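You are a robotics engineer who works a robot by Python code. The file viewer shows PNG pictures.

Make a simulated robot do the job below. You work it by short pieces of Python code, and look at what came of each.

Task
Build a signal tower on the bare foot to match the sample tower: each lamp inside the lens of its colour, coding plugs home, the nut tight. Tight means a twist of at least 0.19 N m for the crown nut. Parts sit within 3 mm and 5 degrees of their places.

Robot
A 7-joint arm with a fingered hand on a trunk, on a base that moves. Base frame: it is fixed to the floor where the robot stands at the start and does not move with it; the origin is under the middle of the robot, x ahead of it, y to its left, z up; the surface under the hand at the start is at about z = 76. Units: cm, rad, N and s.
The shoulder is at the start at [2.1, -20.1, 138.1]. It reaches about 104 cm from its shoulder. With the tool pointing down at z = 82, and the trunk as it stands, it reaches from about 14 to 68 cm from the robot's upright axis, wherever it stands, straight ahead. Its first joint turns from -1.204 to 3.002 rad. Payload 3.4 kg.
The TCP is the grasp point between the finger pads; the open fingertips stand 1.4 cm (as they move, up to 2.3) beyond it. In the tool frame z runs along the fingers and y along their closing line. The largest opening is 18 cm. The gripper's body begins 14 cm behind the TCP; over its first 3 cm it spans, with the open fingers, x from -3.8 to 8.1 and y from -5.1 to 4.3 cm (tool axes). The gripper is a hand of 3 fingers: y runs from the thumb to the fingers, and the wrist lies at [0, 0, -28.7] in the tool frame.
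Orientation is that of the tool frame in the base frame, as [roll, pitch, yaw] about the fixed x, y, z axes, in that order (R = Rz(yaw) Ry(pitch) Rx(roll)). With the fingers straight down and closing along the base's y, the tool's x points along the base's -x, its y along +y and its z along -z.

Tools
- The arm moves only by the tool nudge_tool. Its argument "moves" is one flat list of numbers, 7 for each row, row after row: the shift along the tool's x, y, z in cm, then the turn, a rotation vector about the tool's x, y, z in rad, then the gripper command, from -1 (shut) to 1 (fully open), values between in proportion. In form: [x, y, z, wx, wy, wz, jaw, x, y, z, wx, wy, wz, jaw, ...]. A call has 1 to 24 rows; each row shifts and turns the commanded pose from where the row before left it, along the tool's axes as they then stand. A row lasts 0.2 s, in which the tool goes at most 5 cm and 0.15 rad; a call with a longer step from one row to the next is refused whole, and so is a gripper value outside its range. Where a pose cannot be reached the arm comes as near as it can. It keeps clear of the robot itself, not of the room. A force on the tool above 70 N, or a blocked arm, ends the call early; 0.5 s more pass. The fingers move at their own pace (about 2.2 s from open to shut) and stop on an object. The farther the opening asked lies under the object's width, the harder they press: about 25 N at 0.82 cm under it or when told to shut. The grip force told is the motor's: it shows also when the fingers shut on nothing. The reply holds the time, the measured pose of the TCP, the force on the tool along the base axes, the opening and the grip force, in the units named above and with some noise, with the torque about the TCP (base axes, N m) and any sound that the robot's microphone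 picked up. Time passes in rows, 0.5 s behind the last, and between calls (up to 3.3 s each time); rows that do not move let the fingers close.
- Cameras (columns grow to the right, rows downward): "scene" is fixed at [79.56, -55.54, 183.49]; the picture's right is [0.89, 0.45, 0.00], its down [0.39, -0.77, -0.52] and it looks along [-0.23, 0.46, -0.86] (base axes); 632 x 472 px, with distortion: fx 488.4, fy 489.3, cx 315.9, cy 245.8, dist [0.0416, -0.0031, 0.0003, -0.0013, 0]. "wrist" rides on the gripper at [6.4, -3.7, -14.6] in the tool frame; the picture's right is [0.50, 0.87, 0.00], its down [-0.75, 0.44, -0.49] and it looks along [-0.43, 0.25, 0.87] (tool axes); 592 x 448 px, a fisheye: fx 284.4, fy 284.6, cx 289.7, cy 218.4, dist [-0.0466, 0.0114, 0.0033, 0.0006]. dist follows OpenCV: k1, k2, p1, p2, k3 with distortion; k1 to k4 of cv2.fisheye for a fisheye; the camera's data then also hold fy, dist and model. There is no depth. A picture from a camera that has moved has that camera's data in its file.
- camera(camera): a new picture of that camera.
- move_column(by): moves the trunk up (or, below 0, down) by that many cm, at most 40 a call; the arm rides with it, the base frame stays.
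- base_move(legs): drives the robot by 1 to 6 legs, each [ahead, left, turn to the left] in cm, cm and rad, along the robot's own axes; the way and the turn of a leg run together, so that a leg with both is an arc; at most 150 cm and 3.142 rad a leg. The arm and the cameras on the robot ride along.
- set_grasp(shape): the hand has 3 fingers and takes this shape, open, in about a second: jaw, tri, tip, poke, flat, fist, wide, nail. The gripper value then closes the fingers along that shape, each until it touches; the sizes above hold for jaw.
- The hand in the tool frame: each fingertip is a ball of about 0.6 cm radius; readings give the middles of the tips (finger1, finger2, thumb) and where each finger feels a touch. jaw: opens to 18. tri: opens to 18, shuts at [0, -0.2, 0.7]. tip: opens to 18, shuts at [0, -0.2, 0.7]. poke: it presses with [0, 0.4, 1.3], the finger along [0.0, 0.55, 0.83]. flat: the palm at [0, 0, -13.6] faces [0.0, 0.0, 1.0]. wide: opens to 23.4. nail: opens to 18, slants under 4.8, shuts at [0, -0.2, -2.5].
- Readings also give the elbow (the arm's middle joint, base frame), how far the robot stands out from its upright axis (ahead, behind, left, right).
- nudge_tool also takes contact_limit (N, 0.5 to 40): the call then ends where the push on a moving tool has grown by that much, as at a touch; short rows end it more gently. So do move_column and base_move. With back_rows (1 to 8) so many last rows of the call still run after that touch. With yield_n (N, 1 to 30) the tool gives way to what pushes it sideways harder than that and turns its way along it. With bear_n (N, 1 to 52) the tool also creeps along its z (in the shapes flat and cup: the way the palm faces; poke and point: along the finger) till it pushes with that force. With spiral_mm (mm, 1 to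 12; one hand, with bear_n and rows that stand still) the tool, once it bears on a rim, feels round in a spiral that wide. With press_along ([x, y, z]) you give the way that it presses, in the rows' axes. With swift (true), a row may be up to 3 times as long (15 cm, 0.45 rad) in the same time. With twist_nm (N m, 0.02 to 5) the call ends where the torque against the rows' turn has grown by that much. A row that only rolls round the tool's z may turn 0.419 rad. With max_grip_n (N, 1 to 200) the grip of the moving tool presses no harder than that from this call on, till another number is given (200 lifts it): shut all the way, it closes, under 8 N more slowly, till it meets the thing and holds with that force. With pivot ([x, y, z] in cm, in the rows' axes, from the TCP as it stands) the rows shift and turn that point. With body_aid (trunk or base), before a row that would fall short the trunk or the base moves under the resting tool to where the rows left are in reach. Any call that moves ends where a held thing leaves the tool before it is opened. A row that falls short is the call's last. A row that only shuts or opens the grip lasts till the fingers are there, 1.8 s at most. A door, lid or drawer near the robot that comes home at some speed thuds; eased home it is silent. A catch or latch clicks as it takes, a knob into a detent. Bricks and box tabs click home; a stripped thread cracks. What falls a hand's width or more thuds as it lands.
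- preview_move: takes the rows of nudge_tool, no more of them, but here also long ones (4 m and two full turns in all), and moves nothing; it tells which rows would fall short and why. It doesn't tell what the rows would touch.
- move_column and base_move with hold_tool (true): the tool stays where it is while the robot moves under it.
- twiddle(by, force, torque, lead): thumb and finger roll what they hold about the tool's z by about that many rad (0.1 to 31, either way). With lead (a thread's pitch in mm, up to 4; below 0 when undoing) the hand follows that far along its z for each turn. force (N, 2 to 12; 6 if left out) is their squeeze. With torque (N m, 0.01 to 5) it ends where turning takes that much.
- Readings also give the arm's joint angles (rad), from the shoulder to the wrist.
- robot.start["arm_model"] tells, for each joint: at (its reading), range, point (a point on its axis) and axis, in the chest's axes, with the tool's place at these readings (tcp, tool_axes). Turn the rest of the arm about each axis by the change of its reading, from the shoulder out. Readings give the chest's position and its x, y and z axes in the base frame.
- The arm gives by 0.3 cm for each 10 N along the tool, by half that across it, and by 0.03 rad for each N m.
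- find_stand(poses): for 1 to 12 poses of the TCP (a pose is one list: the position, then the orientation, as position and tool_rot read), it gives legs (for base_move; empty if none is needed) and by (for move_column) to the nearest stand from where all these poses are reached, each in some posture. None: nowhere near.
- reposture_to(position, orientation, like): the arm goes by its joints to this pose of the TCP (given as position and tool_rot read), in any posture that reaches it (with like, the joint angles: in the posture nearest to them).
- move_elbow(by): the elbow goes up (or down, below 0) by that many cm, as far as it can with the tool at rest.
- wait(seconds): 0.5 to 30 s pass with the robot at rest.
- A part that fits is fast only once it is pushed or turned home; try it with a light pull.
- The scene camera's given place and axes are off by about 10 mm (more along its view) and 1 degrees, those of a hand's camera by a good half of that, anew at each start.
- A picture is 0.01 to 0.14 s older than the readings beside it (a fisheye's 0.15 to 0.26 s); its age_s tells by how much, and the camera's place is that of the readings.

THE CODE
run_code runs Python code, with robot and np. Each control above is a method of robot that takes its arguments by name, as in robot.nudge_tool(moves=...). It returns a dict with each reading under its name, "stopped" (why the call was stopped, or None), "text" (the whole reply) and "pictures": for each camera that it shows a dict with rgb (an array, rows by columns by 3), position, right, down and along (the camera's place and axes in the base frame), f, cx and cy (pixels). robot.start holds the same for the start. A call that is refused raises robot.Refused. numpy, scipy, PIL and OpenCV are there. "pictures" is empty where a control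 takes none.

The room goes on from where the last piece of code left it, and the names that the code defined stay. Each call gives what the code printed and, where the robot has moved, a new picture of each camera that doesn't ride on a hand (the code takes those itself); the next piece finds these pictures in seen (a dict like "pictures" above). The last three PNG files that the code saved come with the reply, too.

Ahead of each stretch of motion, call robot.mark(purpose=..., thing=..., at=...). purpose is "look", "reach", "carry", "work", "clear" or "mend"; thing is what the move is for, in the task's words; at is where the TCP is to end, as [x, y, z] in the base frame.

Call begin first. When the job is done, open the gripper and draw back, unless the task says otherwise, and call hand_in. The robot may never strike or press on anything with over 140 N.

Request:
begin()

```text
The code runs in /workdir/runs/start0.
clock: 0.0
position: [43.96, -42.0, 121.58]
tool_rot: [-3.141, 0.002, 3.139]
contact_force: [0.5, -0.8, 0.1]
torque: [0.01, 0.01, -0.04]
grip_width: 17.98
grip_force: 0.0
shape: jaw
fingertips: [[8.23, 4.76, 0.72], [-8.32, 4.73, 0.67], [0.03, -9.67, 0.71]]
joint angles: [-0.281, 2.08, 0.199, 1.735, -1.107, 1.386, 1.817]
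elbow: [10.47, -53.29, 155.61]
trunk travel left (down, up): [-48.7, 5.6]
robot x, y, heading: [0.31, 0.39, 0.005]
stands out: [53.2, 25.6, 23.7, 62.1]
chest position: [0.26, -0.79, 138.09]
chest axes: [[1.0, 0.0, -0.0036], [0.0, 1.0, 0.0058], [0.0036, -0.0058, 1.0]]
at 0 s; pictures: scene
```

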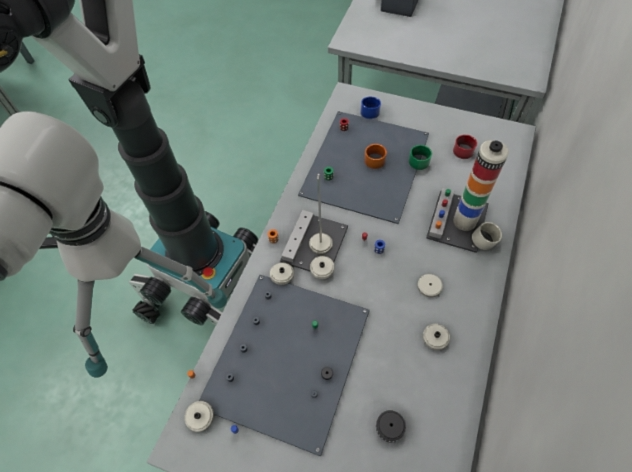

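```python
import numpy as np, cv2
from PIL import Image
s=robot.start
for k,v in s.items():
    if k!='pictures': print(k, v)
for k,p in s['pictures'].items():
    print(k,{a:b for a,b in p.items() if a!='rgb'})
im=s['pictures']['scene']['rgb']
Image.fromarray(im).crop((240,70,560,310)).resize((1280,960),Image.LANCZOS).save('a.png')
Image.fromarray(im).crop((150,240,500,472)).resize((1400,928),Image.LANCZOS).save('b.png')
w=robot.camera(camera='wrist')
print(w.keys())
p=w['pictures']['wrist']
print({a:b for a,b in p.items() if a!='rgb'})
Image.fromarray(p['rgb']).resize((1184,896),Image.LANCZOS).save('c.png')
```

```text
stopped None
text clock: 0.0
position: [43.96, -42.0, 121.58]
tool_rot: [-3.141, 0.002, 3.139]
contact_force: [0.5, -0.8, 0.1]
torque: [0.01, 0.01, -0.04]
grip_width: 17.98
grip_force: 0.0
shape: jaw
fingertips: [[8.23, 4.76, 0.72], [-8.32, 4.73, 0.67], [0.03, -9.67, 0.71]]
joint angles: [-0.281, 2.08, 0.199, 1.735, -1.107, 1.386, 1.817]
elbow: [10.47, -53.29, 155.61]
trunk travel left (down, up): [-48.7, 5.6]
robot x, y, heading: [0.31, 0.39, 0.005]
stands out: [53.2, 25.6, 23.7, 62.1]
chest position: [0.26, -0.79, 138.09]
chest axes: [[1.0, 0.0, -0.0036], [0.0, 1.0, 0.0058], [0.0036, -0.0058, 1.0]]
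clock 0.0
position [43.96, -42.0, 121.58]
tool_rot [-3.141, 0.002, 3.139]
contact_force [0.5, -0.8, 0.1]
torque [0.01, 0.01, -0.04]
grip_width 17.98
grip_force 0.0
shape jaw
fingertips [[8.23, 4.76, 0.72], [-8.32, 4.73, 0.67], [0.03, -9.67, 0.71]]
joint angles [-0.281, 2.08, 0.199, 1.735, -1.107, 1.386, 1.817]
elbow [10.47, -53.29, 155.61]
trunk travel left (down, up) [-48.7, 5.6]
robot x, y, heading [0.31, 0.39, 0.005]
stands out [53.2, 25.6, 23.7, 62.1]
chest position [0.26, -0.79, 138.09]
chest axes [[1.0, 0.0, -0.0036], [0.0, 1.0, 0.0058], [0.0036, -0.0058, 1.0]]
arm_model {'at': [-0.28117, 2.08026, 0.19862, 1.73538, -1.10706, 1.38614, 1.81741], 'range': [[-1.15192, 2.96706], [-0.40143, 2.56563], [-2.56563, 2.56563], [0.03491, 2.51327], [-2.86234, 2.86234], [-2.00713, 2.00713], [-3.00197, 3.00197]], 'point': [[1.75, -11.8, 0.13], [1.74, -19.3, 0.17], [3.3, -29.34, 5.64], [10.1, -52.48, 18.07], [21.89, -52.49, 17.45], [43.33, -40.33, 12.99], [43.36, -40.39, 7.49]], 'axis': [[0.0, -1.0, 0.0058], [-0.9613, 0.0016, 0.2757], [0.1344, -0.8702, 0.4739], [0.0463, 0.4833, 0.8743], [0.9544, 0.2369, -0.1815], [-0.2429, 0.97, -0.0117], [0.0048, -0.0108, -0.9999]], 'slides': [False, False, False, False, False, False, False], 'tcp': [43.47, -40.64, -15.73], 'tool_axes': [[-1.0, 0.0012, -0.0048], [0.0013, 0.9999, -0.0108], [0.0048, -0.0108, -0.9999]]}
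scene {'position': array([ 79.56, -55.54, 183.49]), 'right': array([0.8934, 0.4493, 0.    ]), 'down': array([ 0.3851, -0.7656, -0.5154]), 'along': array([-0.2316,  0.4605, -0.8569]), 'f': 488.4, 'cx': 315.9, 'cy': 245.8, 'fy': 489.3, 'dist': array([ 0.0416, -0.0031,  0.0003, -0.0013,  0.    ]), 'model': 'radial', 'age_s': 0.11}
wrist {'position': array([ 37.4 , -45.73, 136.02]), 'right': array([-0.499 ,  0.8666,  0.0012]), 'down': array([0.7547, 0.4338, 0.4922]), 'along': array([ 0.4261,  0.2465, -0.8705]), 'f': 284.4, 'cx': 289.7, 'cy': 218.4, 'fy': 284.6, 'dist': array([-0.0466,  0.0114,  0.0033,  0.0006]), 'model': 'fisheye', 'age_s': 0.225}
dict_keys(['stopped', 'text', 'taken', 'pictures'])
{'position': array([ 37.4 , -45.73, 136.02]), 'right': array([-0.499 ,  0.8666,  0.0012]), 'down': array([0.7547, 0.4338, 0.4922]), 'along': array([ 0.4261,  0.2465, -0.8705]), 'f': 284.4, 'cx': 289.7, 'cy': 218.4, 'fy': 284.6, 'dist': array([-0.0466,  0.0114,  0.0033,  0.0006]), 'model': 'fisheye', 'age_s': 0.225}
at 0 s; pictures: a.png, b.png, c.png
```

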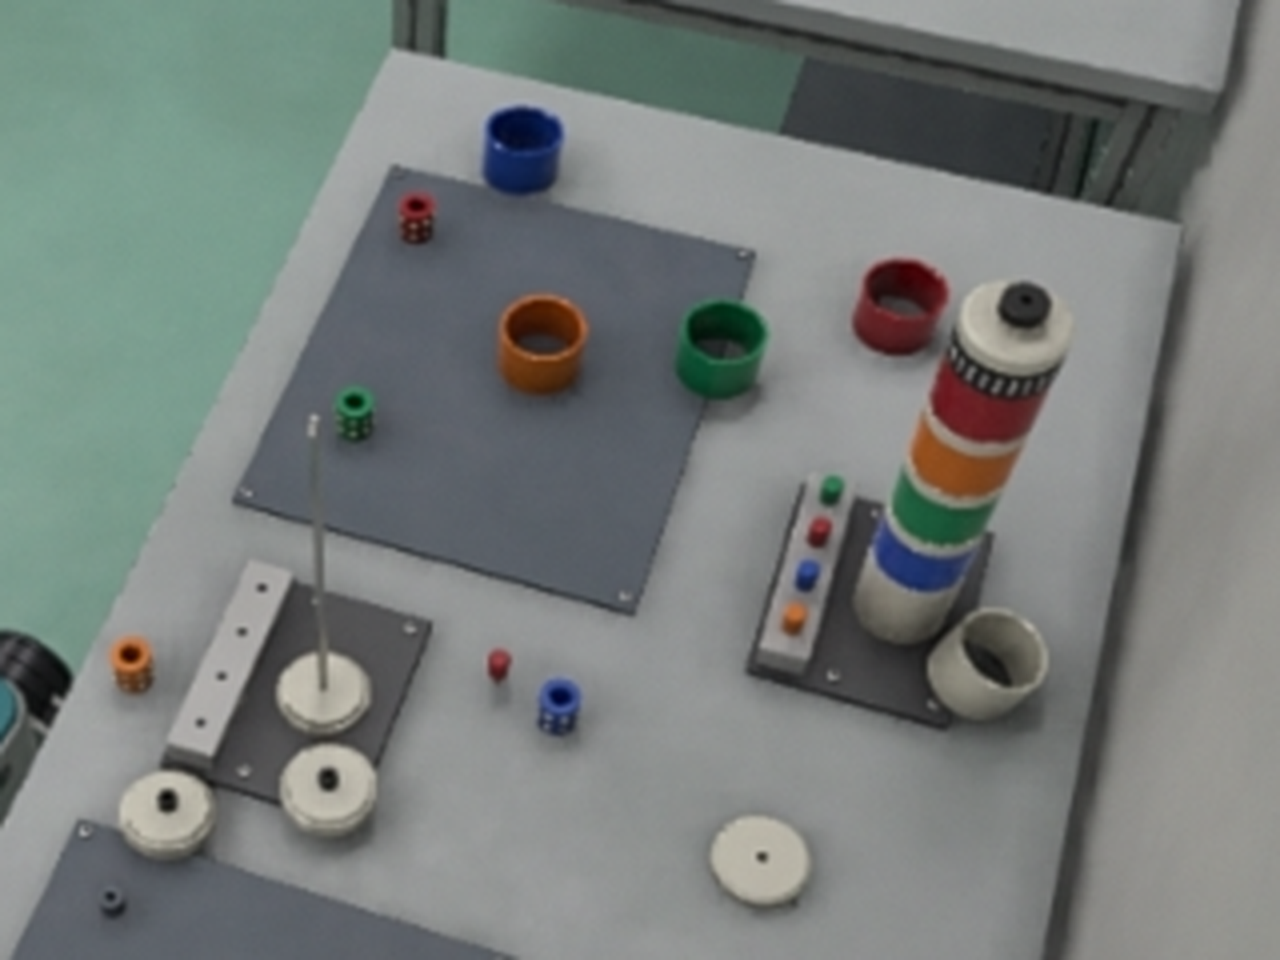

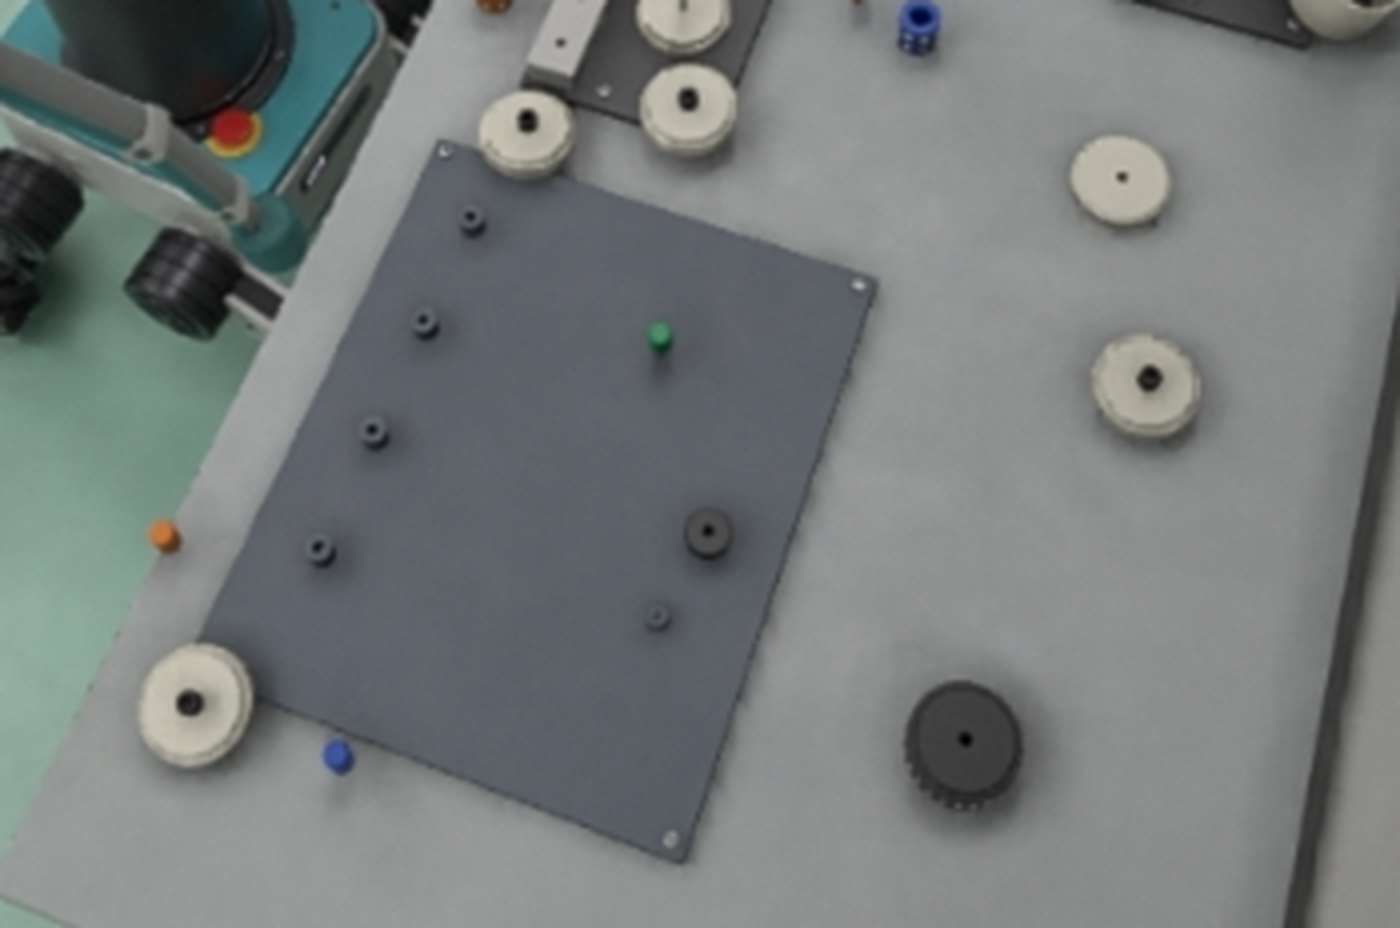

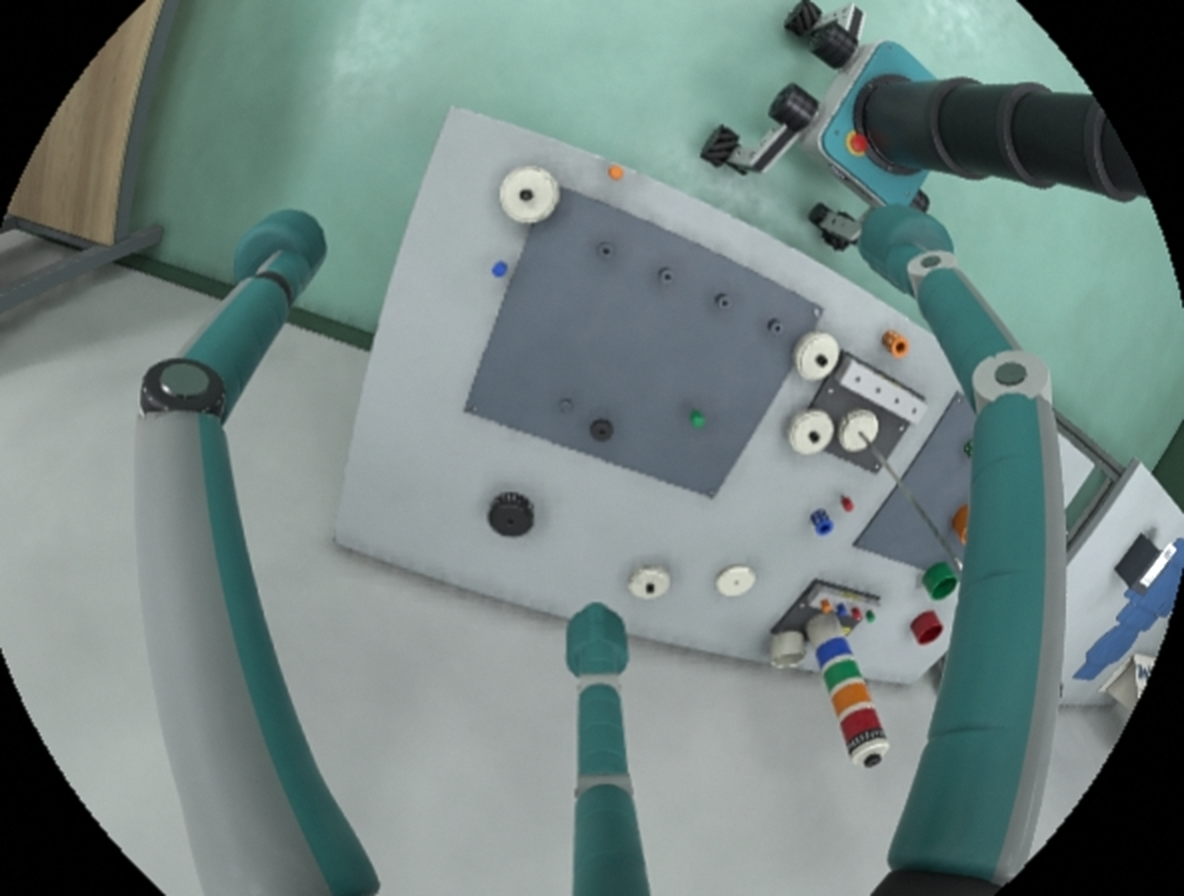

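```python
from scipy.spatial.transform import Rotation as Rot
import pickle, time
def grab(cam,n=1):
    ims=[];
    for i in range(n):
        p=robot.camera(camera=cam)['pictures'][cam]
        ims.append(p['rgb'].astype(np.float32))
    q=dict(p); q['rgb']=np.mean(ims,0)
    return q
def Rc(p): return np.array([p['right'],p['down'],p['along']]).T
def proj(p,X):
    X=np.atleast_2d(np.array(X,float)); Y=(X-p['position'])@Rc(p)
    d=p['dist']
    if p['model']=='fisheye':
        r=np.hypot(Y[:,0],Y[:,1]); th=np.arctan2(r,Y[:,2])
        td=th*(1+d[0]*th**2+d[1]*th**4+d[2]*th**6+d[3]*th**8)
        k=td/np.maximum(r,1e-9)
        return np.c_[p['cx']+p['f']*k*Y[:,0],p['cy']+p['fy']*k*Y[:,1]]
    x=Y[:,0]/Y[:,2];y=Y[:,1]/Y[:,2];r2=x*x+y*y
    k=1+d[0]*r2+d[1]*r2**2+d[4]*r2**3
    xd=x*k+2*d[2]*x*y+d[3]*(r2+2*x*x); yd=y*k+d[2]*(r2+2*y*y)+2*d[3]*x*y
    return np.c_[p['cx']+p['f']*xd,p['cy']+p['fy']*yd]
def ray(p,uv):
    uv=np.atleast_2d(np.array(uv,float))
    x=(uv[:,0]-p['cx'])/p['f']; y=(uv[:,1]-p['cy'])/p['fy']; d=p['dist']
    if p['model']=='fisheye':
        td=np.hypot(x,y); th=td.copy()
        for i in range(20):
            th=td/(1+d[0]*th**2+d[1]*th**4+d[2]*th**6+d[3]*th**8)
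        k=np.sin(th)/np.maximum(td,1e-9)
        v=np.c_[x*k,y*k,np.cos(th)]
    else:
        K=np.array([[p['f'],0,p['cx']],[0,p['fy'],p['cy']],[0,0,1]])
        n=cv2.undistortPoints(uv.reshape(-1,1,2),K,np.array(d,float)).reshape(-1,2)
        v=np.c_[n,np.ones(len(n))]; v/=np.linalg.norm(v,axis=1)[:,None]
    return v@Rc(p).T
def onz(p,uv,z):
    r=ray(p,uv); t=(z-p['position'][2])/r[:,2]
    return p['position']+r*t[:,None]
def tri(obs):
    A=np.zeros((3,3));b=np.zeros(3)
    for p,uv in obs:
        r=ray(p,uv)[0]; M=np.eye(3)-np.outer(r,r); A+=M;b+=M@p['position']
    X=np.linalg.solve(A,b)
    return X,[np.round(proj(p,X)[0]-uv,1) for p,uv in obs]
def crop(p,box,sc,name,grid=10,marks=None,gain=1.0):
    im=p['rgb'] if isinstance(p,dict) else p
    x0,y0,x1,y1=[int(v) for v in box]
    H,W=im.shape[:2]
    x0=max(x0,0);y0=max(y0,0);x1=min(x1,W);y1=min(y1,H)
    c=cv2.resize(np.asarray(im[y0:y1,x0:x1],np.float32),None,fx=sc,fy=sc,interpolation=cv2.INTER_CUBIC)
    c=np.ascontiguousarray((255*np.clip(c/255,0,1)**(1/gain)).astype(np.uint8))
    f=lambda u,v:(int(round((u-x0+0.5)*sc-0.5)),int(round((v-y0+0.5)*sc-0.5)))
    if grid:
        for u in range(-(-x0//grid)*grid,x1,grid):
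            a=f(u,y0)[0]; cv2.line(c,(a,0),(a,8),(255,255,0),1); cv2.putText(c,str(u),(a-12,20),0,0.38,(255,255,0),1)
        for v in range(-(-y0//grid)*grid,y1,grid):
            a=f(x0,v)[1]; cv2.line(c,(0,a),(8,a),(255,255,0),1); cv2.putText(c,str(v),(10,a+4),0,0.38,(255,255,0),1)
    if marks is not None:
        for m in marks:
            m=np.atleast_2d(m)
            if len(m)>8:
                for u,v in m: cv2.circle(c,f(u,v),1,(255,0,255),-1)
            else:
                for u,v in m: cv2.drawMarker(c,f(u,v),(255,0,255),cv2.MARKER_CROSS,9,1)
    if name: Image.fromarray(c).save(name)
    return c
t=time.time()
S0=grab('scene',16); W0=grab('wrist',16)
print(time.time()-t)
crop(S0,(415,125,525,265),8,'a.png')
crop(S0,(255,160,395,295),8,'b.png')
crop(W0,(370,150,500,400),5,'c.png')
print(robot.camera(camera='wrist')['text'])
```

```text
11.73297119140625
taken
at 0 s; pictures: a.png, b.png, c.png
```

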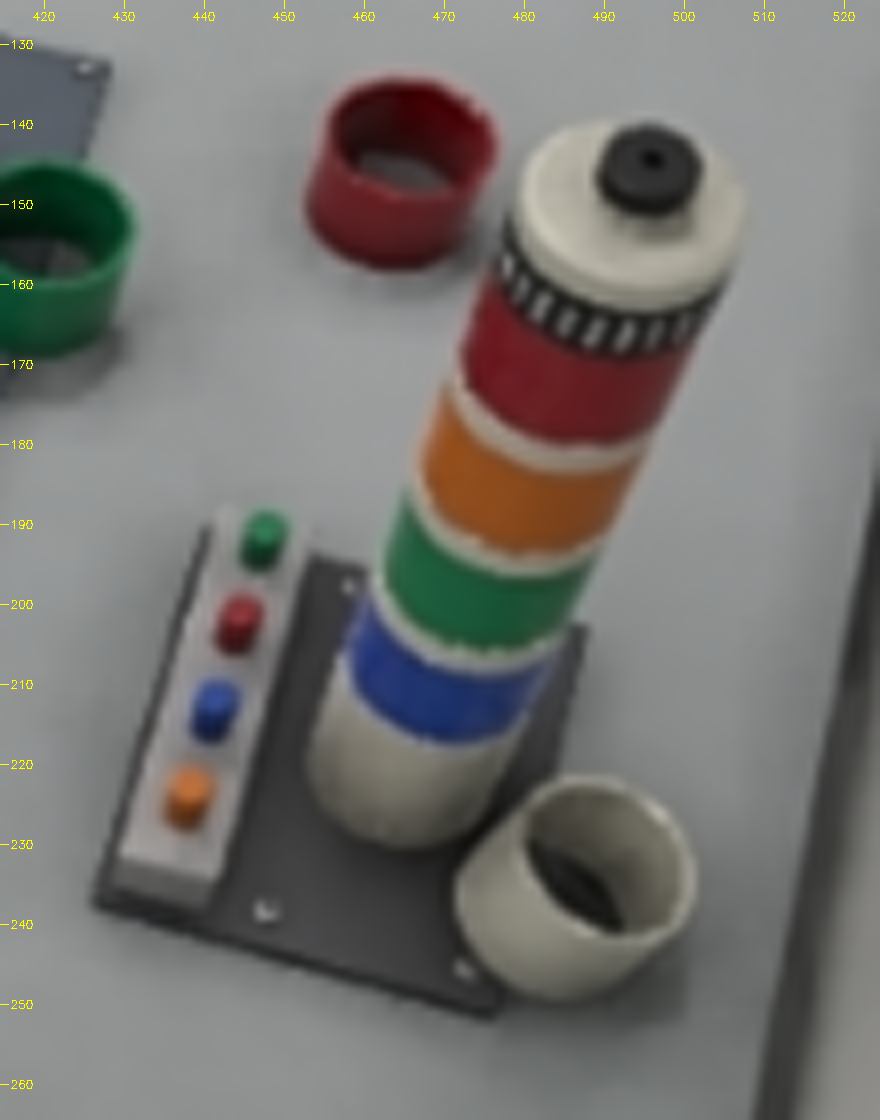

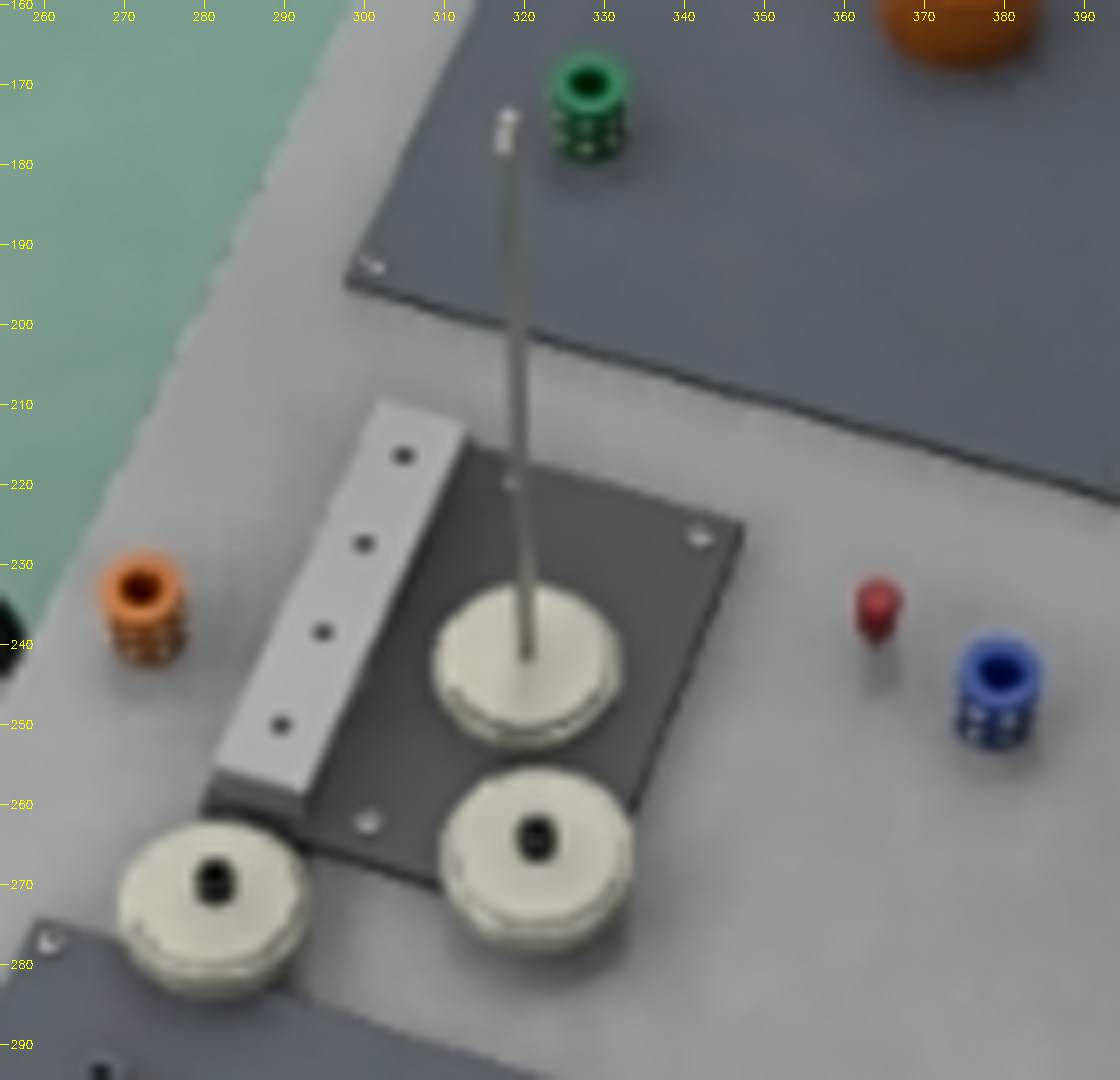

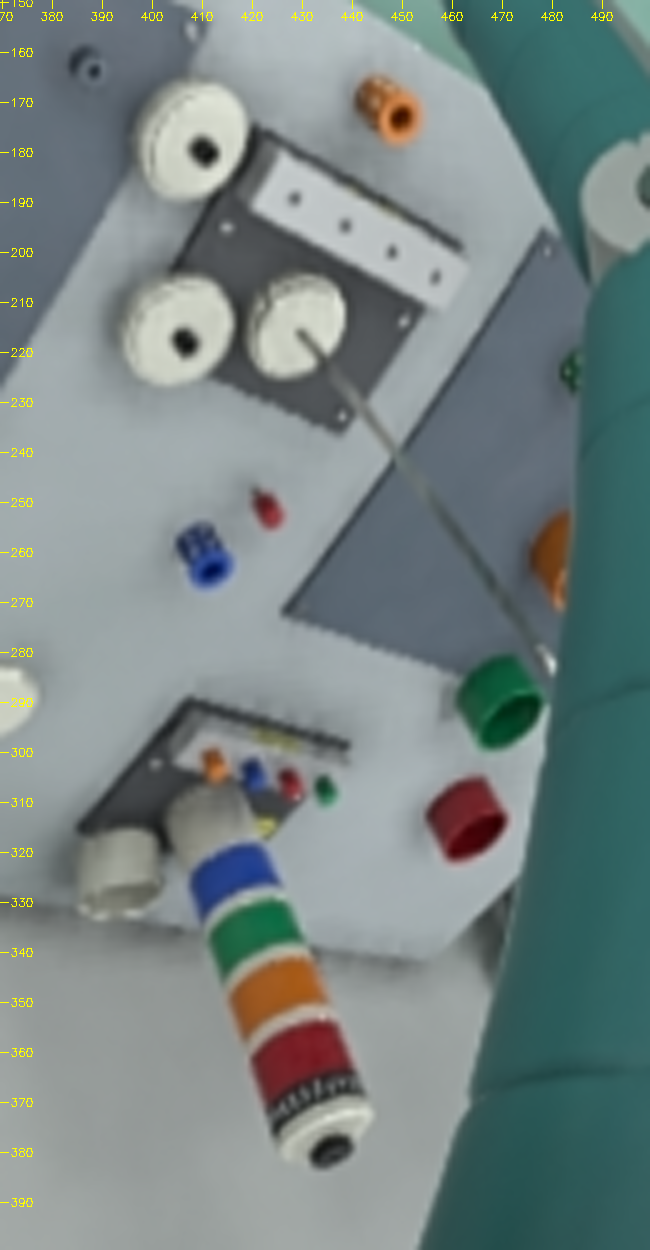

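```python
crop(S0,(325,85,485,185),8,'a.png',gain=1.3)
crop(S0,(175,280,345,445),7,'b.png',gain=1.3)
crop(S0,(355,260,475,455),6,'c.png',gain=1.3)
```

```text
at 0 s; pictures: a.png, b.png, c.png
```

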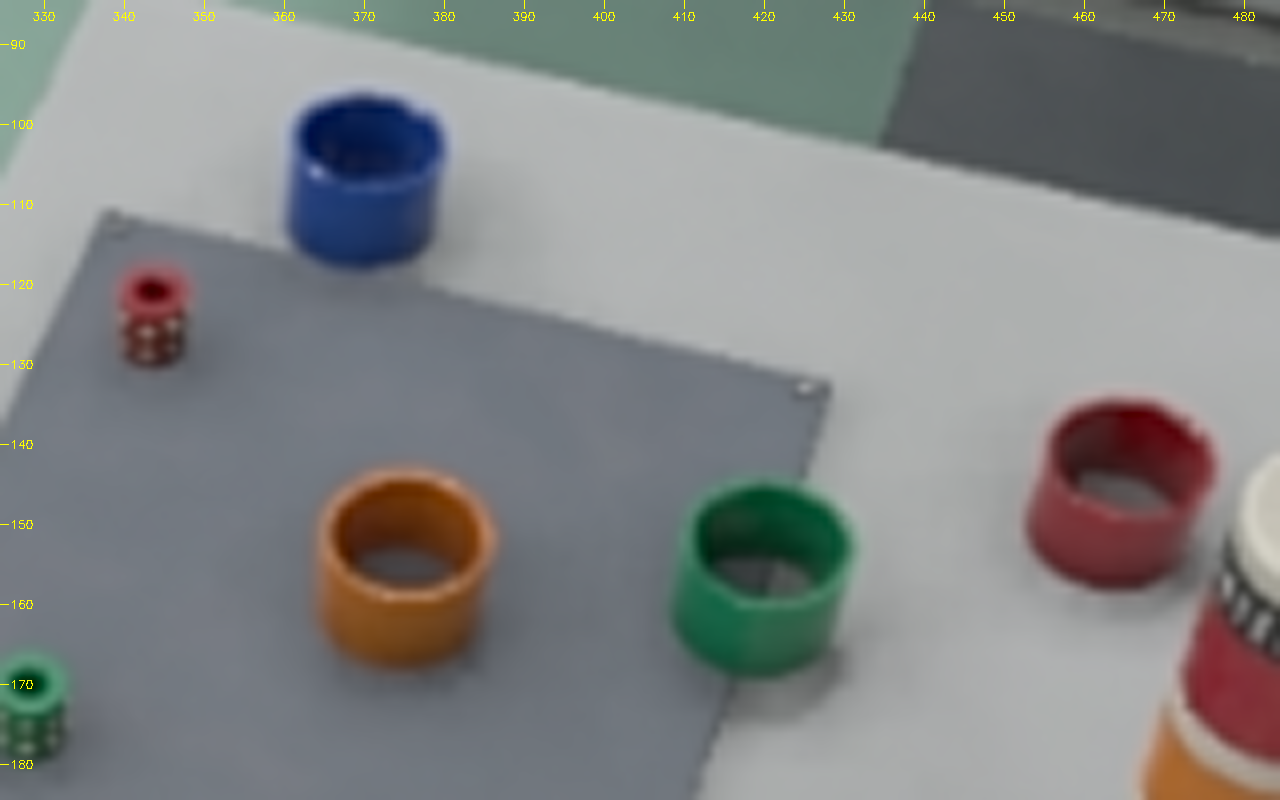

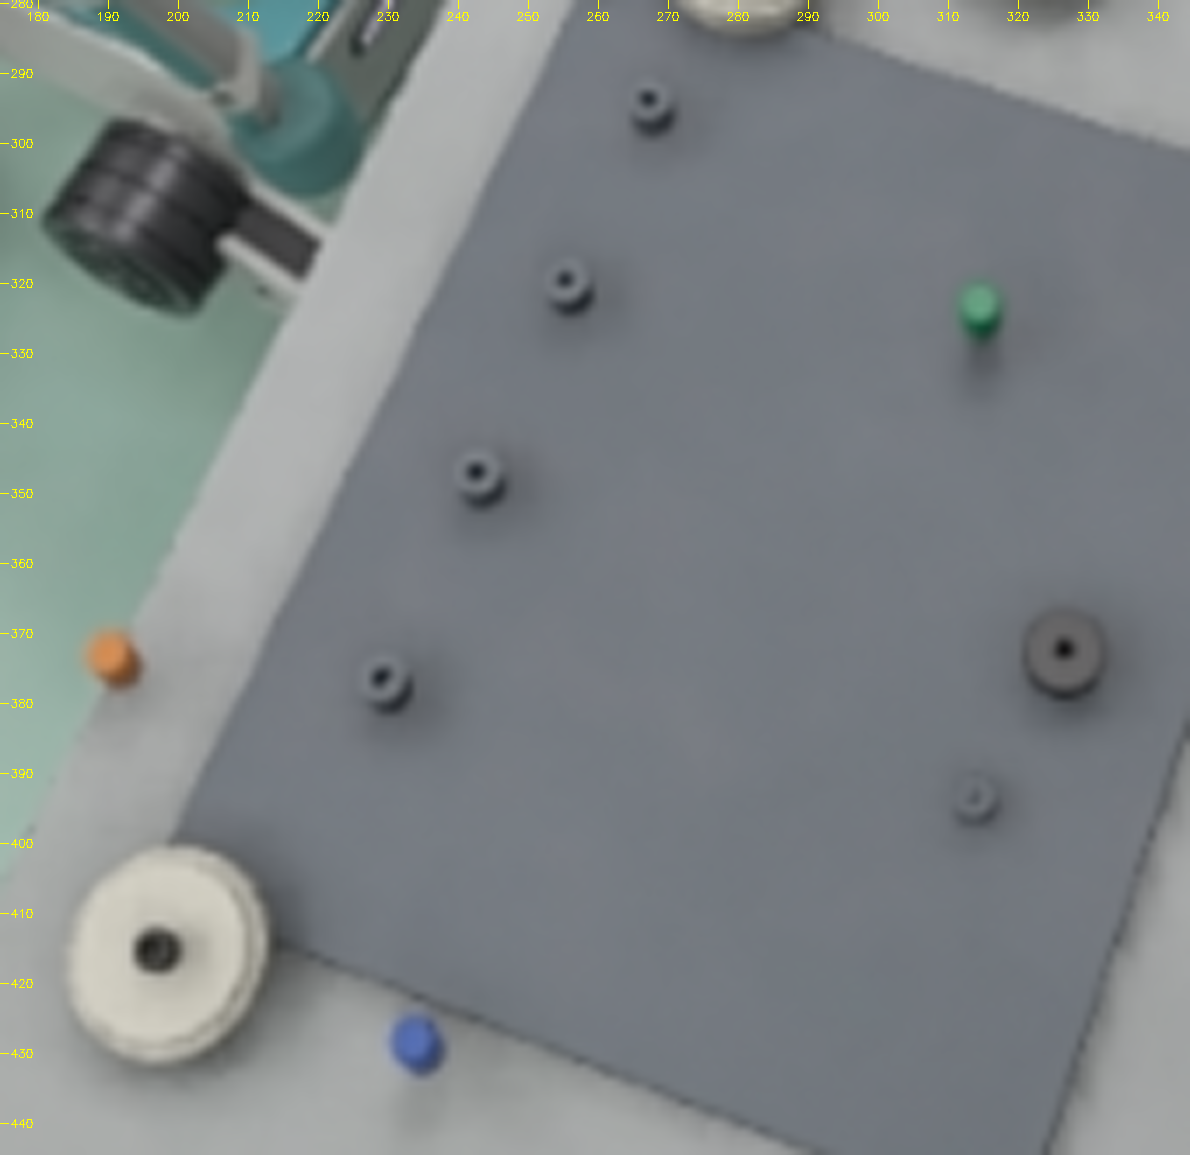

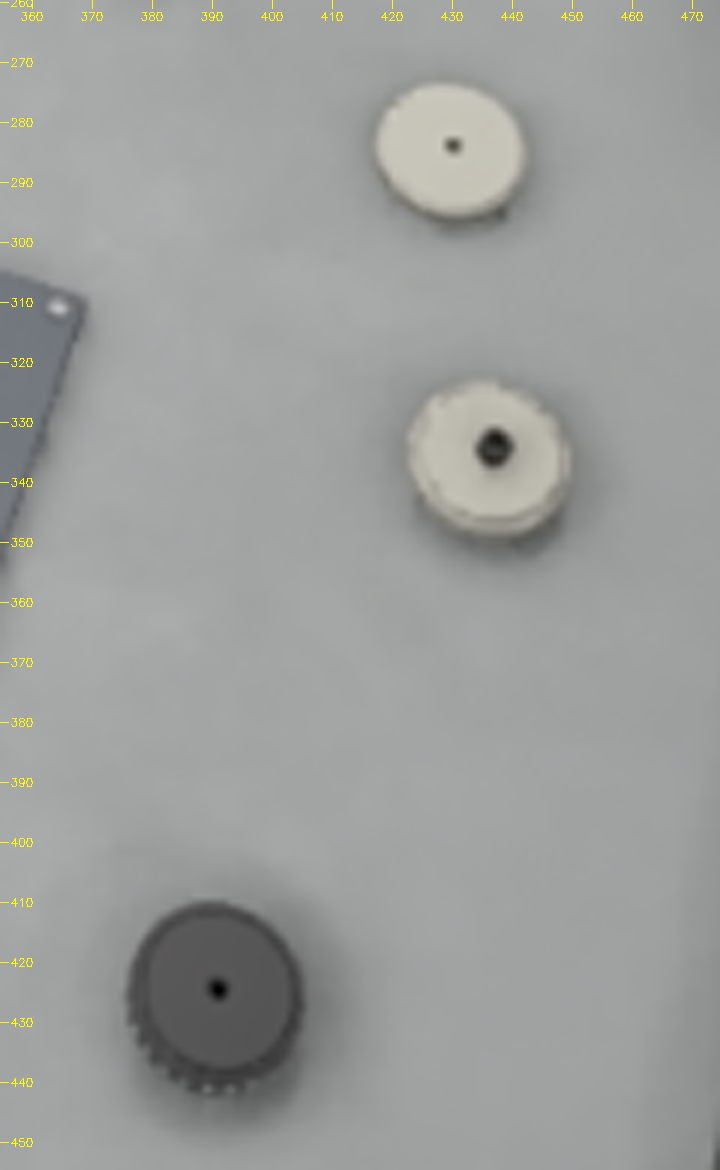

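```python
crop(W0,(225,70,365,200),8,'a.png',gain=1.1)
crop(W0,(225,180,390,310),7,'b.png',gain=1.1)
crop(W0,(380,275,450,390),10,'c.png',gain=1.1)
```

```text
at 0 s; pictures: a.png, b.png, c.png
```

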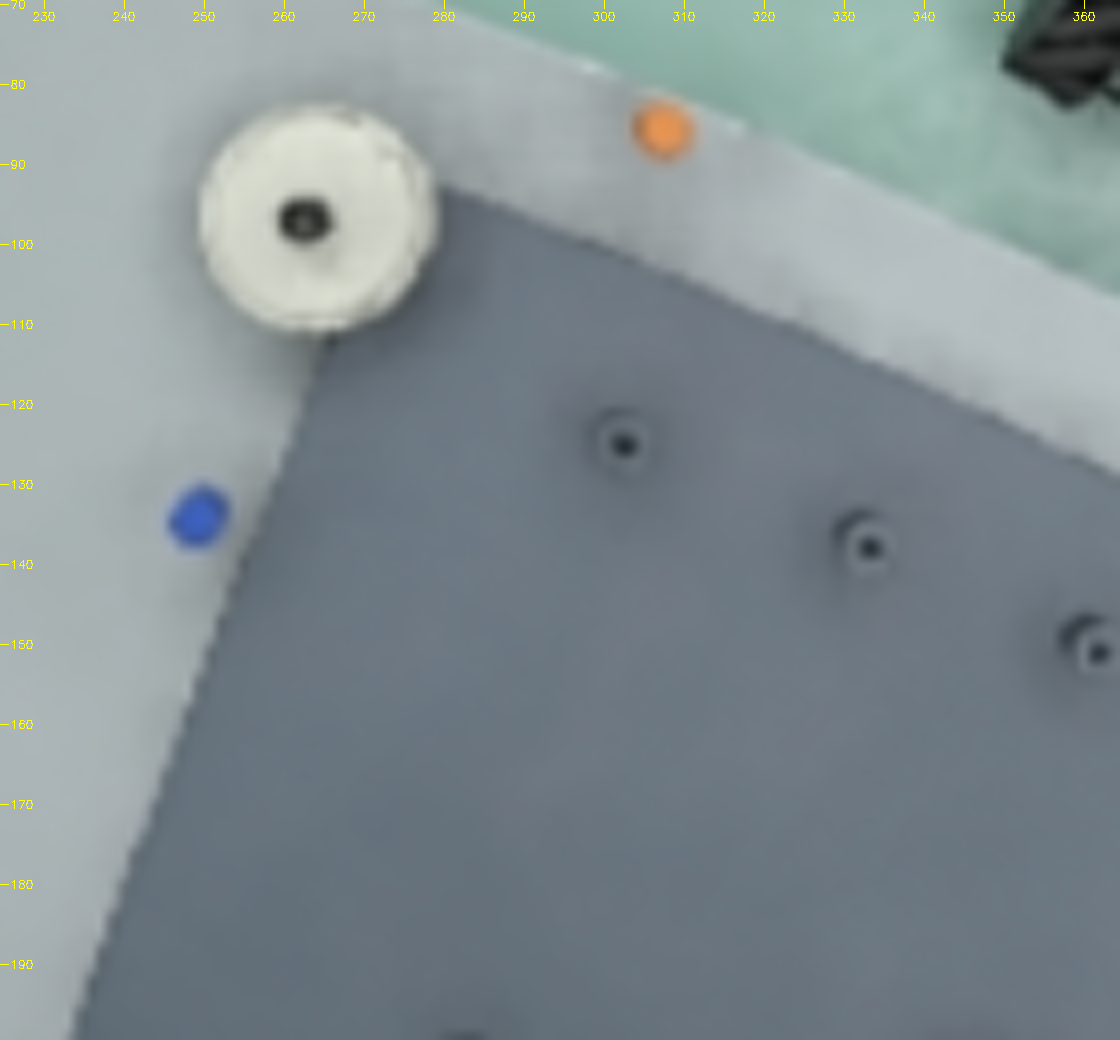

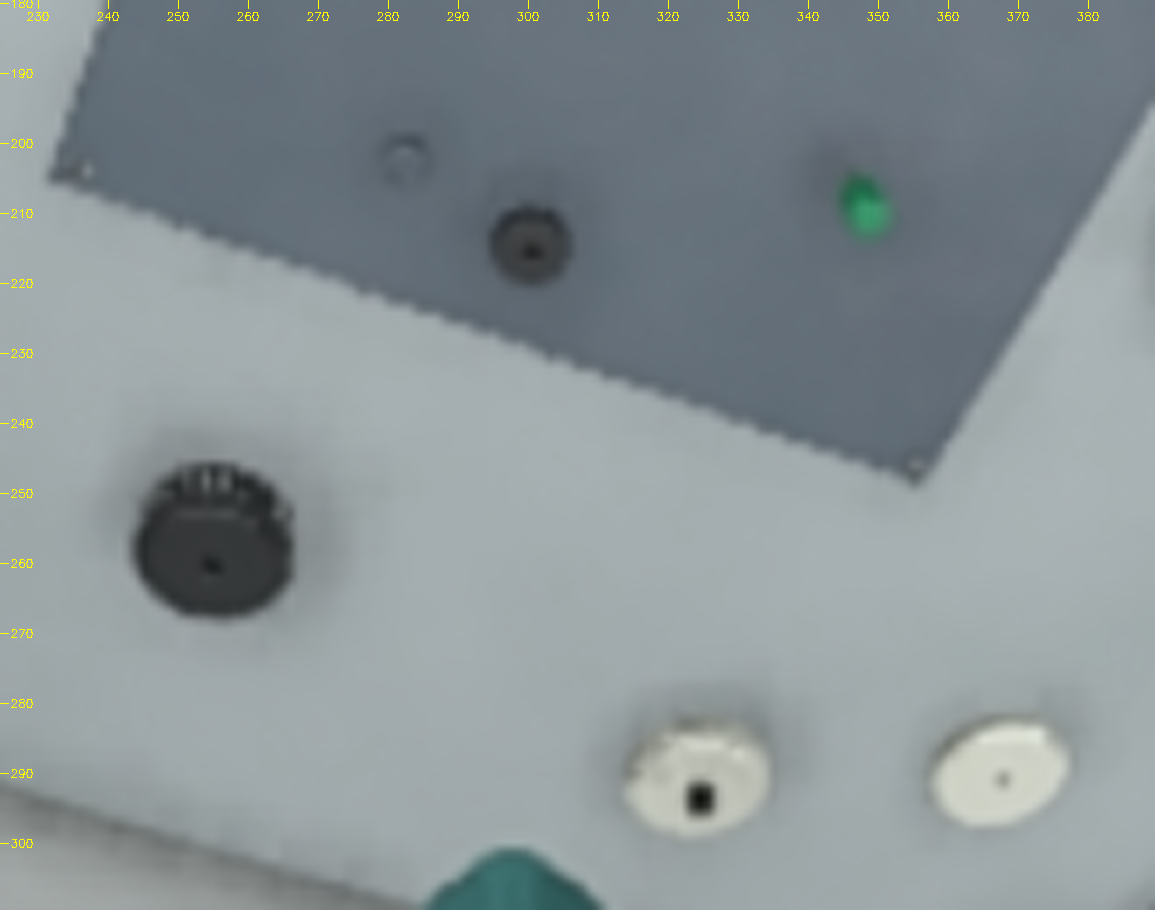

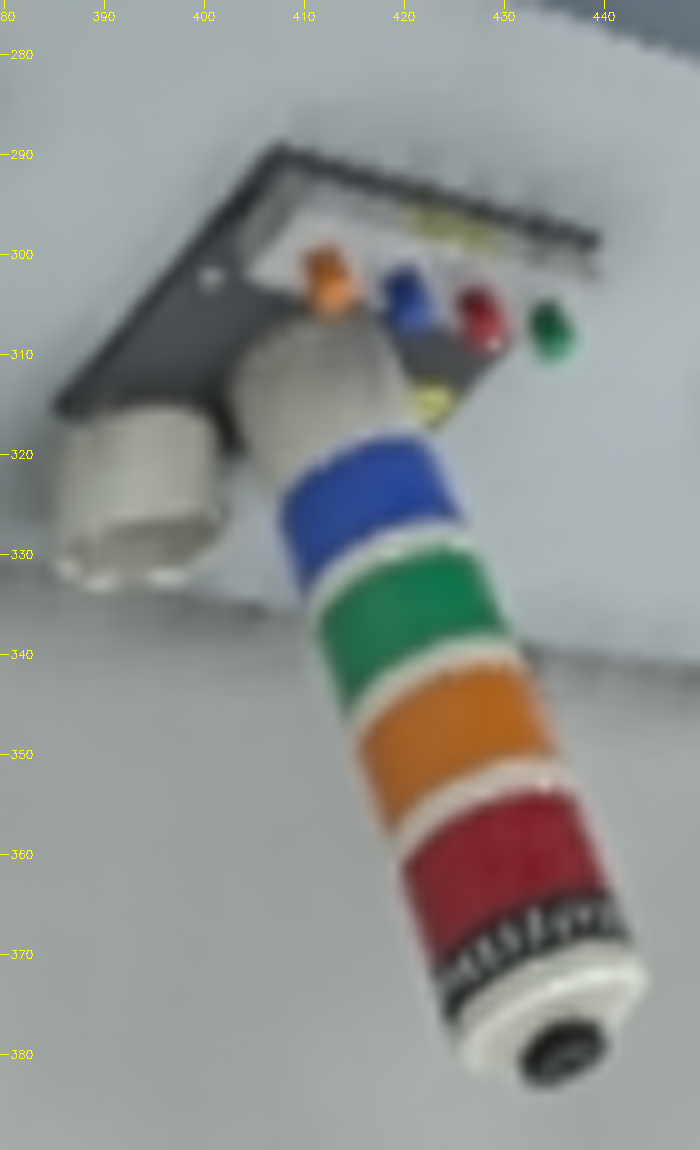

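```python
C={'m1a':((260.7,277.2),(407.8,155.7)),'m1b':((364.3,310.8),(355.7,246)),'m1c':((317.5,449.5),(236.8,204)),
'm2a':((301.2,192.6),(479.2,199.7)),
'fs1':((300.4,262.2),(415,195)),'fs2':((341.8,226.6),(438,232.7)),'fs3':((318.3,219.8),(450.3,213.8)),
'h1':((289.6,250.1),(428.5,189.3)),'h2':((294.9,238.5),(438.7,194.7)),'h3':((300,227.4),(448,200)),'h4':((305,216.4),(456.8,205)),
'rodb':((320.4,242),(429.7,216.3)),'rodt':((318,173.5),(480,284)),
'p1':((267.2,293.8),(388.3,163.5)),'p2':((255.5,319.5),(362,151)),'p3':((242.6,347),(333.3,138)),'p4':((229,376.4),(302.6,125)),
'nut':((326.6,372.3),(300.7,215.5)),'buz':((391,424.5),(254.8,260.3)),'cap':((430.1,283.9),(367.9,290.9)),
'dA':((281.4,269),(410.7,180.2)),'dB':((321.6,263.7),(406.7,218.4)),'dC':((437.2,334),(324.6,294.3)),'dD':((196.8,415.2),(262.4,97)),
'plO':((190.2,373),(307.5,85.8)),'plB':((233.6,428),(249,134.4)),'plG':((314.5,322.8),(348.8,210.3)),'plR':((364.3,234.2),(423.8,252.8)),
'laO':((272,233),(449.8,173)),'laB':((379.5,243.5),(412,263.3)),
'sO':((438.4,222.7),(412.8,304.3)),'sB':((441.6,211.8),(420.6,305.8)),'sR':((444.8,201),(428,308)),'sG':((447.9,190.8),(434.9,309)),
'snut':((496,144.5),(436.2,380.5)),'ss1':((447.6,238.4),(400.6,302.3))}
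for k,(a,b) in C.items():
    X,e=tri([(S0,a),(W0,b)]); print(k,np.round(X,2),e)
```

```text
m1a [38.7  -7.62 65.48] [array([ 0. , -0.4]), array([-0.3, -0.1])]
m1b [68.23 -5.89 69.83] [array([ 0.1, -0.4]), array([-0.3, -0.1])]
m1c [ 72.24 -40.82  71.39] [array([-1.4,  2.3]), array([1.7, 1.2])]
m2a [35.11 22.5  66.99] [array([-0.9, -3.2]), array([-2.7, -0.3])]
fs1 [46.56  0.68 67.3 ] [array([ 0. , -1.2]), array([-1. , -0.3])]
fs2 [51.82 15.72 68.6 ] [array([-0.2, -2.2]), array([-1.8, -0.4])]
fs3 [44.67 15.14 68.09] [array([-0.3, -2.3]), array([-1.9, -0.4])]
h1 [42.69  1.82 69.27] [array([-0.1, -1.5]), array([-1.3, -0.3])]
h2 [42.14  5.86 69.25] [array([-0.2, -1.9]), array([-1.7, -0.4])]
h3 [41.66  9.74 69.4 ] [array([-0.3, -2.3]), array([-2. , -0.4])]
h4 [41.15 13.69 69.5 ] [array([-0.4, -2.6]), array([-2.2, -0.4])]
rodb [48.95  7.98 69.44] [array([-0.2, -2.2]), array([-1.8, -0.5])]
rodt [ 48.73   6.27 100.65] [array([-1.1, -3.5]), array([-3.3, -0.5])]
p1 [ 43.51 -12.14  67.78] [array([-0.1,  0.1]), array([0.1, 0.1])]
p2 [ 44.6  -20.1   68.19] [array([-0.4,  1.2]), array([1.1, 0.6])]
p3 [ 45.63 -28.15  69.  ] [array([-1.1,  2.2]), array([2. , 1.3])]
p4 [ 46.66 -36.07  69.95] [array([-2.1,  3.1]), array([2.8, 2.1])]
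nut [ 66.84 -25.03  71.5 ] [array([-0.6,  1.5]), array([1.2, 0.7])]
buz [ 84.28 -29.51  73.9 ] [array([-0.6,  1.6]), array([1.1, 0.7])]
cap [80.33  8.43 70.65] [array([ 0.1, -1.2]), array([-0.8, -0.3])]
dA [43.59 -4.43 69.05] [array([ 0. , -0.6]), array([-0.5, -0.1])]
dB [52.87  0.87 71.09] [array([ 0. , -0.9]), array([-0.8, -0.2])]
dC [86.4  -4.92 72.96] [array([ 0.1, -0.3]), array([-0.2, -0.1])]
dD [ 45.31 -47.1   72.32] [array([-4.3,  4.1]), array([3.7, 3.7])]
plO [ 38.07 -39.67  70.08] [array([-3.4,  3.7]), array([3.5, 3.2])]
plB [ 54.18 -45.74  73.05] [array([-3.4,  3.9]), array([3.3, 3. ])]
plG [ 58.98 -15.44  72.12] [array([-0.1,  0.5]), array([0.5, 0.3])]
plR [59.08 14.49 71.19] [array([-0.1, -1.7]), array([-1.3, -0.4])]
laO [35.07  5.31 68.  ] [array([-0.3, -2.1]), array([-1.9, -0.4])]
laB [63.99 13.46 71.44] [array([-0.1, -1.7]), array([-1.3, -0.4])]
sO [75.9  24.79 74.48] [array([-0.1, -2. ]), array([-1.4, -0.4])]
sB [75.44 28.85 74.15] [array([-0.2, -2.1]), array([-1.5, -0.4])]
sR [74.99 32.62 74.34] [array([-0.3, -2.4]), array([-1.6, -0.4])]
sG [74.55 36.83 73.82] [array([-0.3, -2.4]), array([-1.7, -0.4])]
snut [ 80.97  30.09 102.22] [array([-0.7, -3.4]), array([-2.2, -0.6])]
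ss1 [79.77 24.07 70.23] [array([-0.1, -1.7]), array([-1.2, -0.4])]
at 0 s; pictures: none, as the robot has not moved
```

```python
def Rm(rpy): return Rot.from_euler('xyz',rpy).as_matrix()
R0=Rm(s['tool_rot']); P0=np.array(s['position'])
tips=P0+np.array(s['fingertips'])@R0.T
uv=proj(W0,tips); print(uv)
crop(W0,(0,0,592,448),2,'a.png',grid=50,marks=[uv])
from scipy.optimize import least_squares
def adj(p,d):
    q=dict(p); R=Rc(p)@Rot.from_rotvec(d[3:6]).as_matrix()
    q['position']=p['position']+Rc(p)@d[:3]; q['right'],q['down'],q['along']=R.T
    if len(d)>6: q['f']=p['f']*(1+d[6]); q['fy']=p['fy']*(1+d[6])
    return q
keys=list(C)
X0=np.array([tri([(S0,C[k][0]),(W0,C[k][1])])[0] for k in keys])
a=np.array([C[k][0] for k in keys]);b=np.array([C[k][1] for k in keys])
def res(x):
    X=x[12:].reshape(-1,3)
    r=[((proj(adj(S0,x[:6]),X)-a)/0.4).ravel(),((proj(adj(W0,x[6:12]),X)-b)/0.4).ravel(),x[:3]/1.0,x[3:6]/0.015,x[6:9]/0.5,x[9:12]/0.008]
    for g in (['m1a','m1b','m1c','m2a'],['fs1','fs2','fs3','ss1'],['h1','h2','h3','h4'],['p1','p2','p3','p4'],['sO','sB','sR','sG']):
        z=X[[keys.index(k) for k in g],2]; r.append((z-z.mean())/0.1)
    return np.concatenate(r)
o=least_squares(res,np.r_[np.zeros(12),X0.ravel()],loss='soft_l1')
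print(o.x[:12].round(3),o.cost)
X=o.x[12:].reshape(-1,3)
for k,x,e,f in zip(keys,X,proj(adj(S0,o.x[:6]),X)-a,proj(adj(W0,o.x[6:12]),X)-b): print(k,x.round(2),e.round(1),f.round(1))
```

```text
[[428.63715401 132.95944717]
 [287.96180778 312.81682829]
 [146.86148553 131.39650722]]
[ 0.013 -0.344  0.021  0.001 -0.033 -0.001 -0.073 -0.025  0.029 -0.003
 -0.003  0.002] 8.142690803207792
m1a [ 38.79 -13.74  76.79] [-0.1 -0. ] [-0.   0.1]
m1b [ 65.28 -10.22  76.82] [ 0.1 -0.2] [-0.2 -0.2]
m1c [ 69.51 -42.05  76.8 ] [ 0.1 -0.4] [-0.7 -0.2]
m2a [35.31 13.59 76.81] [0.1 0. ] [ 0.  -0.1]
fs1 [45.55 -5.72 77.05] [-0.2 -0.1] [-0.1  0.2]
fs2 [50.17  8.47 77.08] [ 0.  -0.1] [-0.1 -0.1]
fs3 [43.77  7.59 77.09] [0.2 0.1] [ 0.1 -0.2]
h1 [42.11 -4.72 78.81] [ 0.1 -0. ] [-0.  -0.1]
h2 [41.62 -1.14 78.8 ] [-0. -0.] [-0.  0.]
h3 [41.17  2.39 78.8 ] [-0. -0.] [-0.1 -0. ]
h4 [40.69  5.97 78.8 ] [-0. -0.] [-0.  0.]
rodb [47.64  1.27 78.18] [-0.  -0.4] [-0.4 -0.1]
rodt [ 47.49   1.67 104.42] [0.  0.2] [0.2 0. ]
p1 [ 42.91 -17.28  77.9 ] [-0.1 -0.1] [-0.1  0.1]
p2 [ 43.86 -24.18  77.91] [-0.  0.] [0. 0.]
p3 [ 44.75 -31.13  77.92] [ 0.1 -0. ] [-0.  -0.1]
p4 [ 45.66 -38.08  77.92] [ 0.1 -0. ] [-0.  -0.1]
nut [ 64.17 -27.59  77.9 ] [ 0. -0.] [-0. -0.]
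buz [ 80.8  -31.31  78.86] [-0.  0.] [0. 0.]
cap [76.45  3.18 77.14] [ 0.  -0.1] [-0.2 -0.1]
dA [ 42.94 -10.33  78.74] [-0.   0.2] [0.2 0.1]
dB [51.17 -4.84 79.28] [-0.   0.2] [0.2 0.1]
dC [82.37 -8.71 78.65] [ 0. -0.] [-0. -0.]
dD [ 44.39 -48.05  78.81] [-0.1  0.1] [0.1 0.1]
plO [ 38.   -41.47  78.81] [-0.1  0.1] [0.1 0.1]
plB [ 52.6  -46.71  78.91] [-0.2  0.2] [0.2 0.2]
plG [ 56.8  -19.19  79.44] [ 0. -0.] [-0. -0.]
plR [56.78  7.87 78.79] [0.  0.2] [0.2 0. ]
laO [35.52 -2.24 78.63] [-0. -0.] [-0. -0.]
laB [61.28  7.18 78.69] [0. 0.] [0. 0.]
sO [72.31 18.17 80.69] [0.1 0.1] [ 0.1 -0.1]
sB [71.83 21.68 80.66] [-0.   0.1] [0.1 0.1]
sR [71.41 25.23 80.69] [0.1 0.1] [ 0.1 -0.1]
sG [70.93 28.7  80.65] [-0.1  0.1] [0.1 0.4]
snut [ 77.71  24.66 105.17] [-0.  -0.1] [-0.1 -0.1]
ss1 [75.78 17.28 77.07] [-0.   0.1] [0.1 0.1]
at 0 s; pictures: a.png
```

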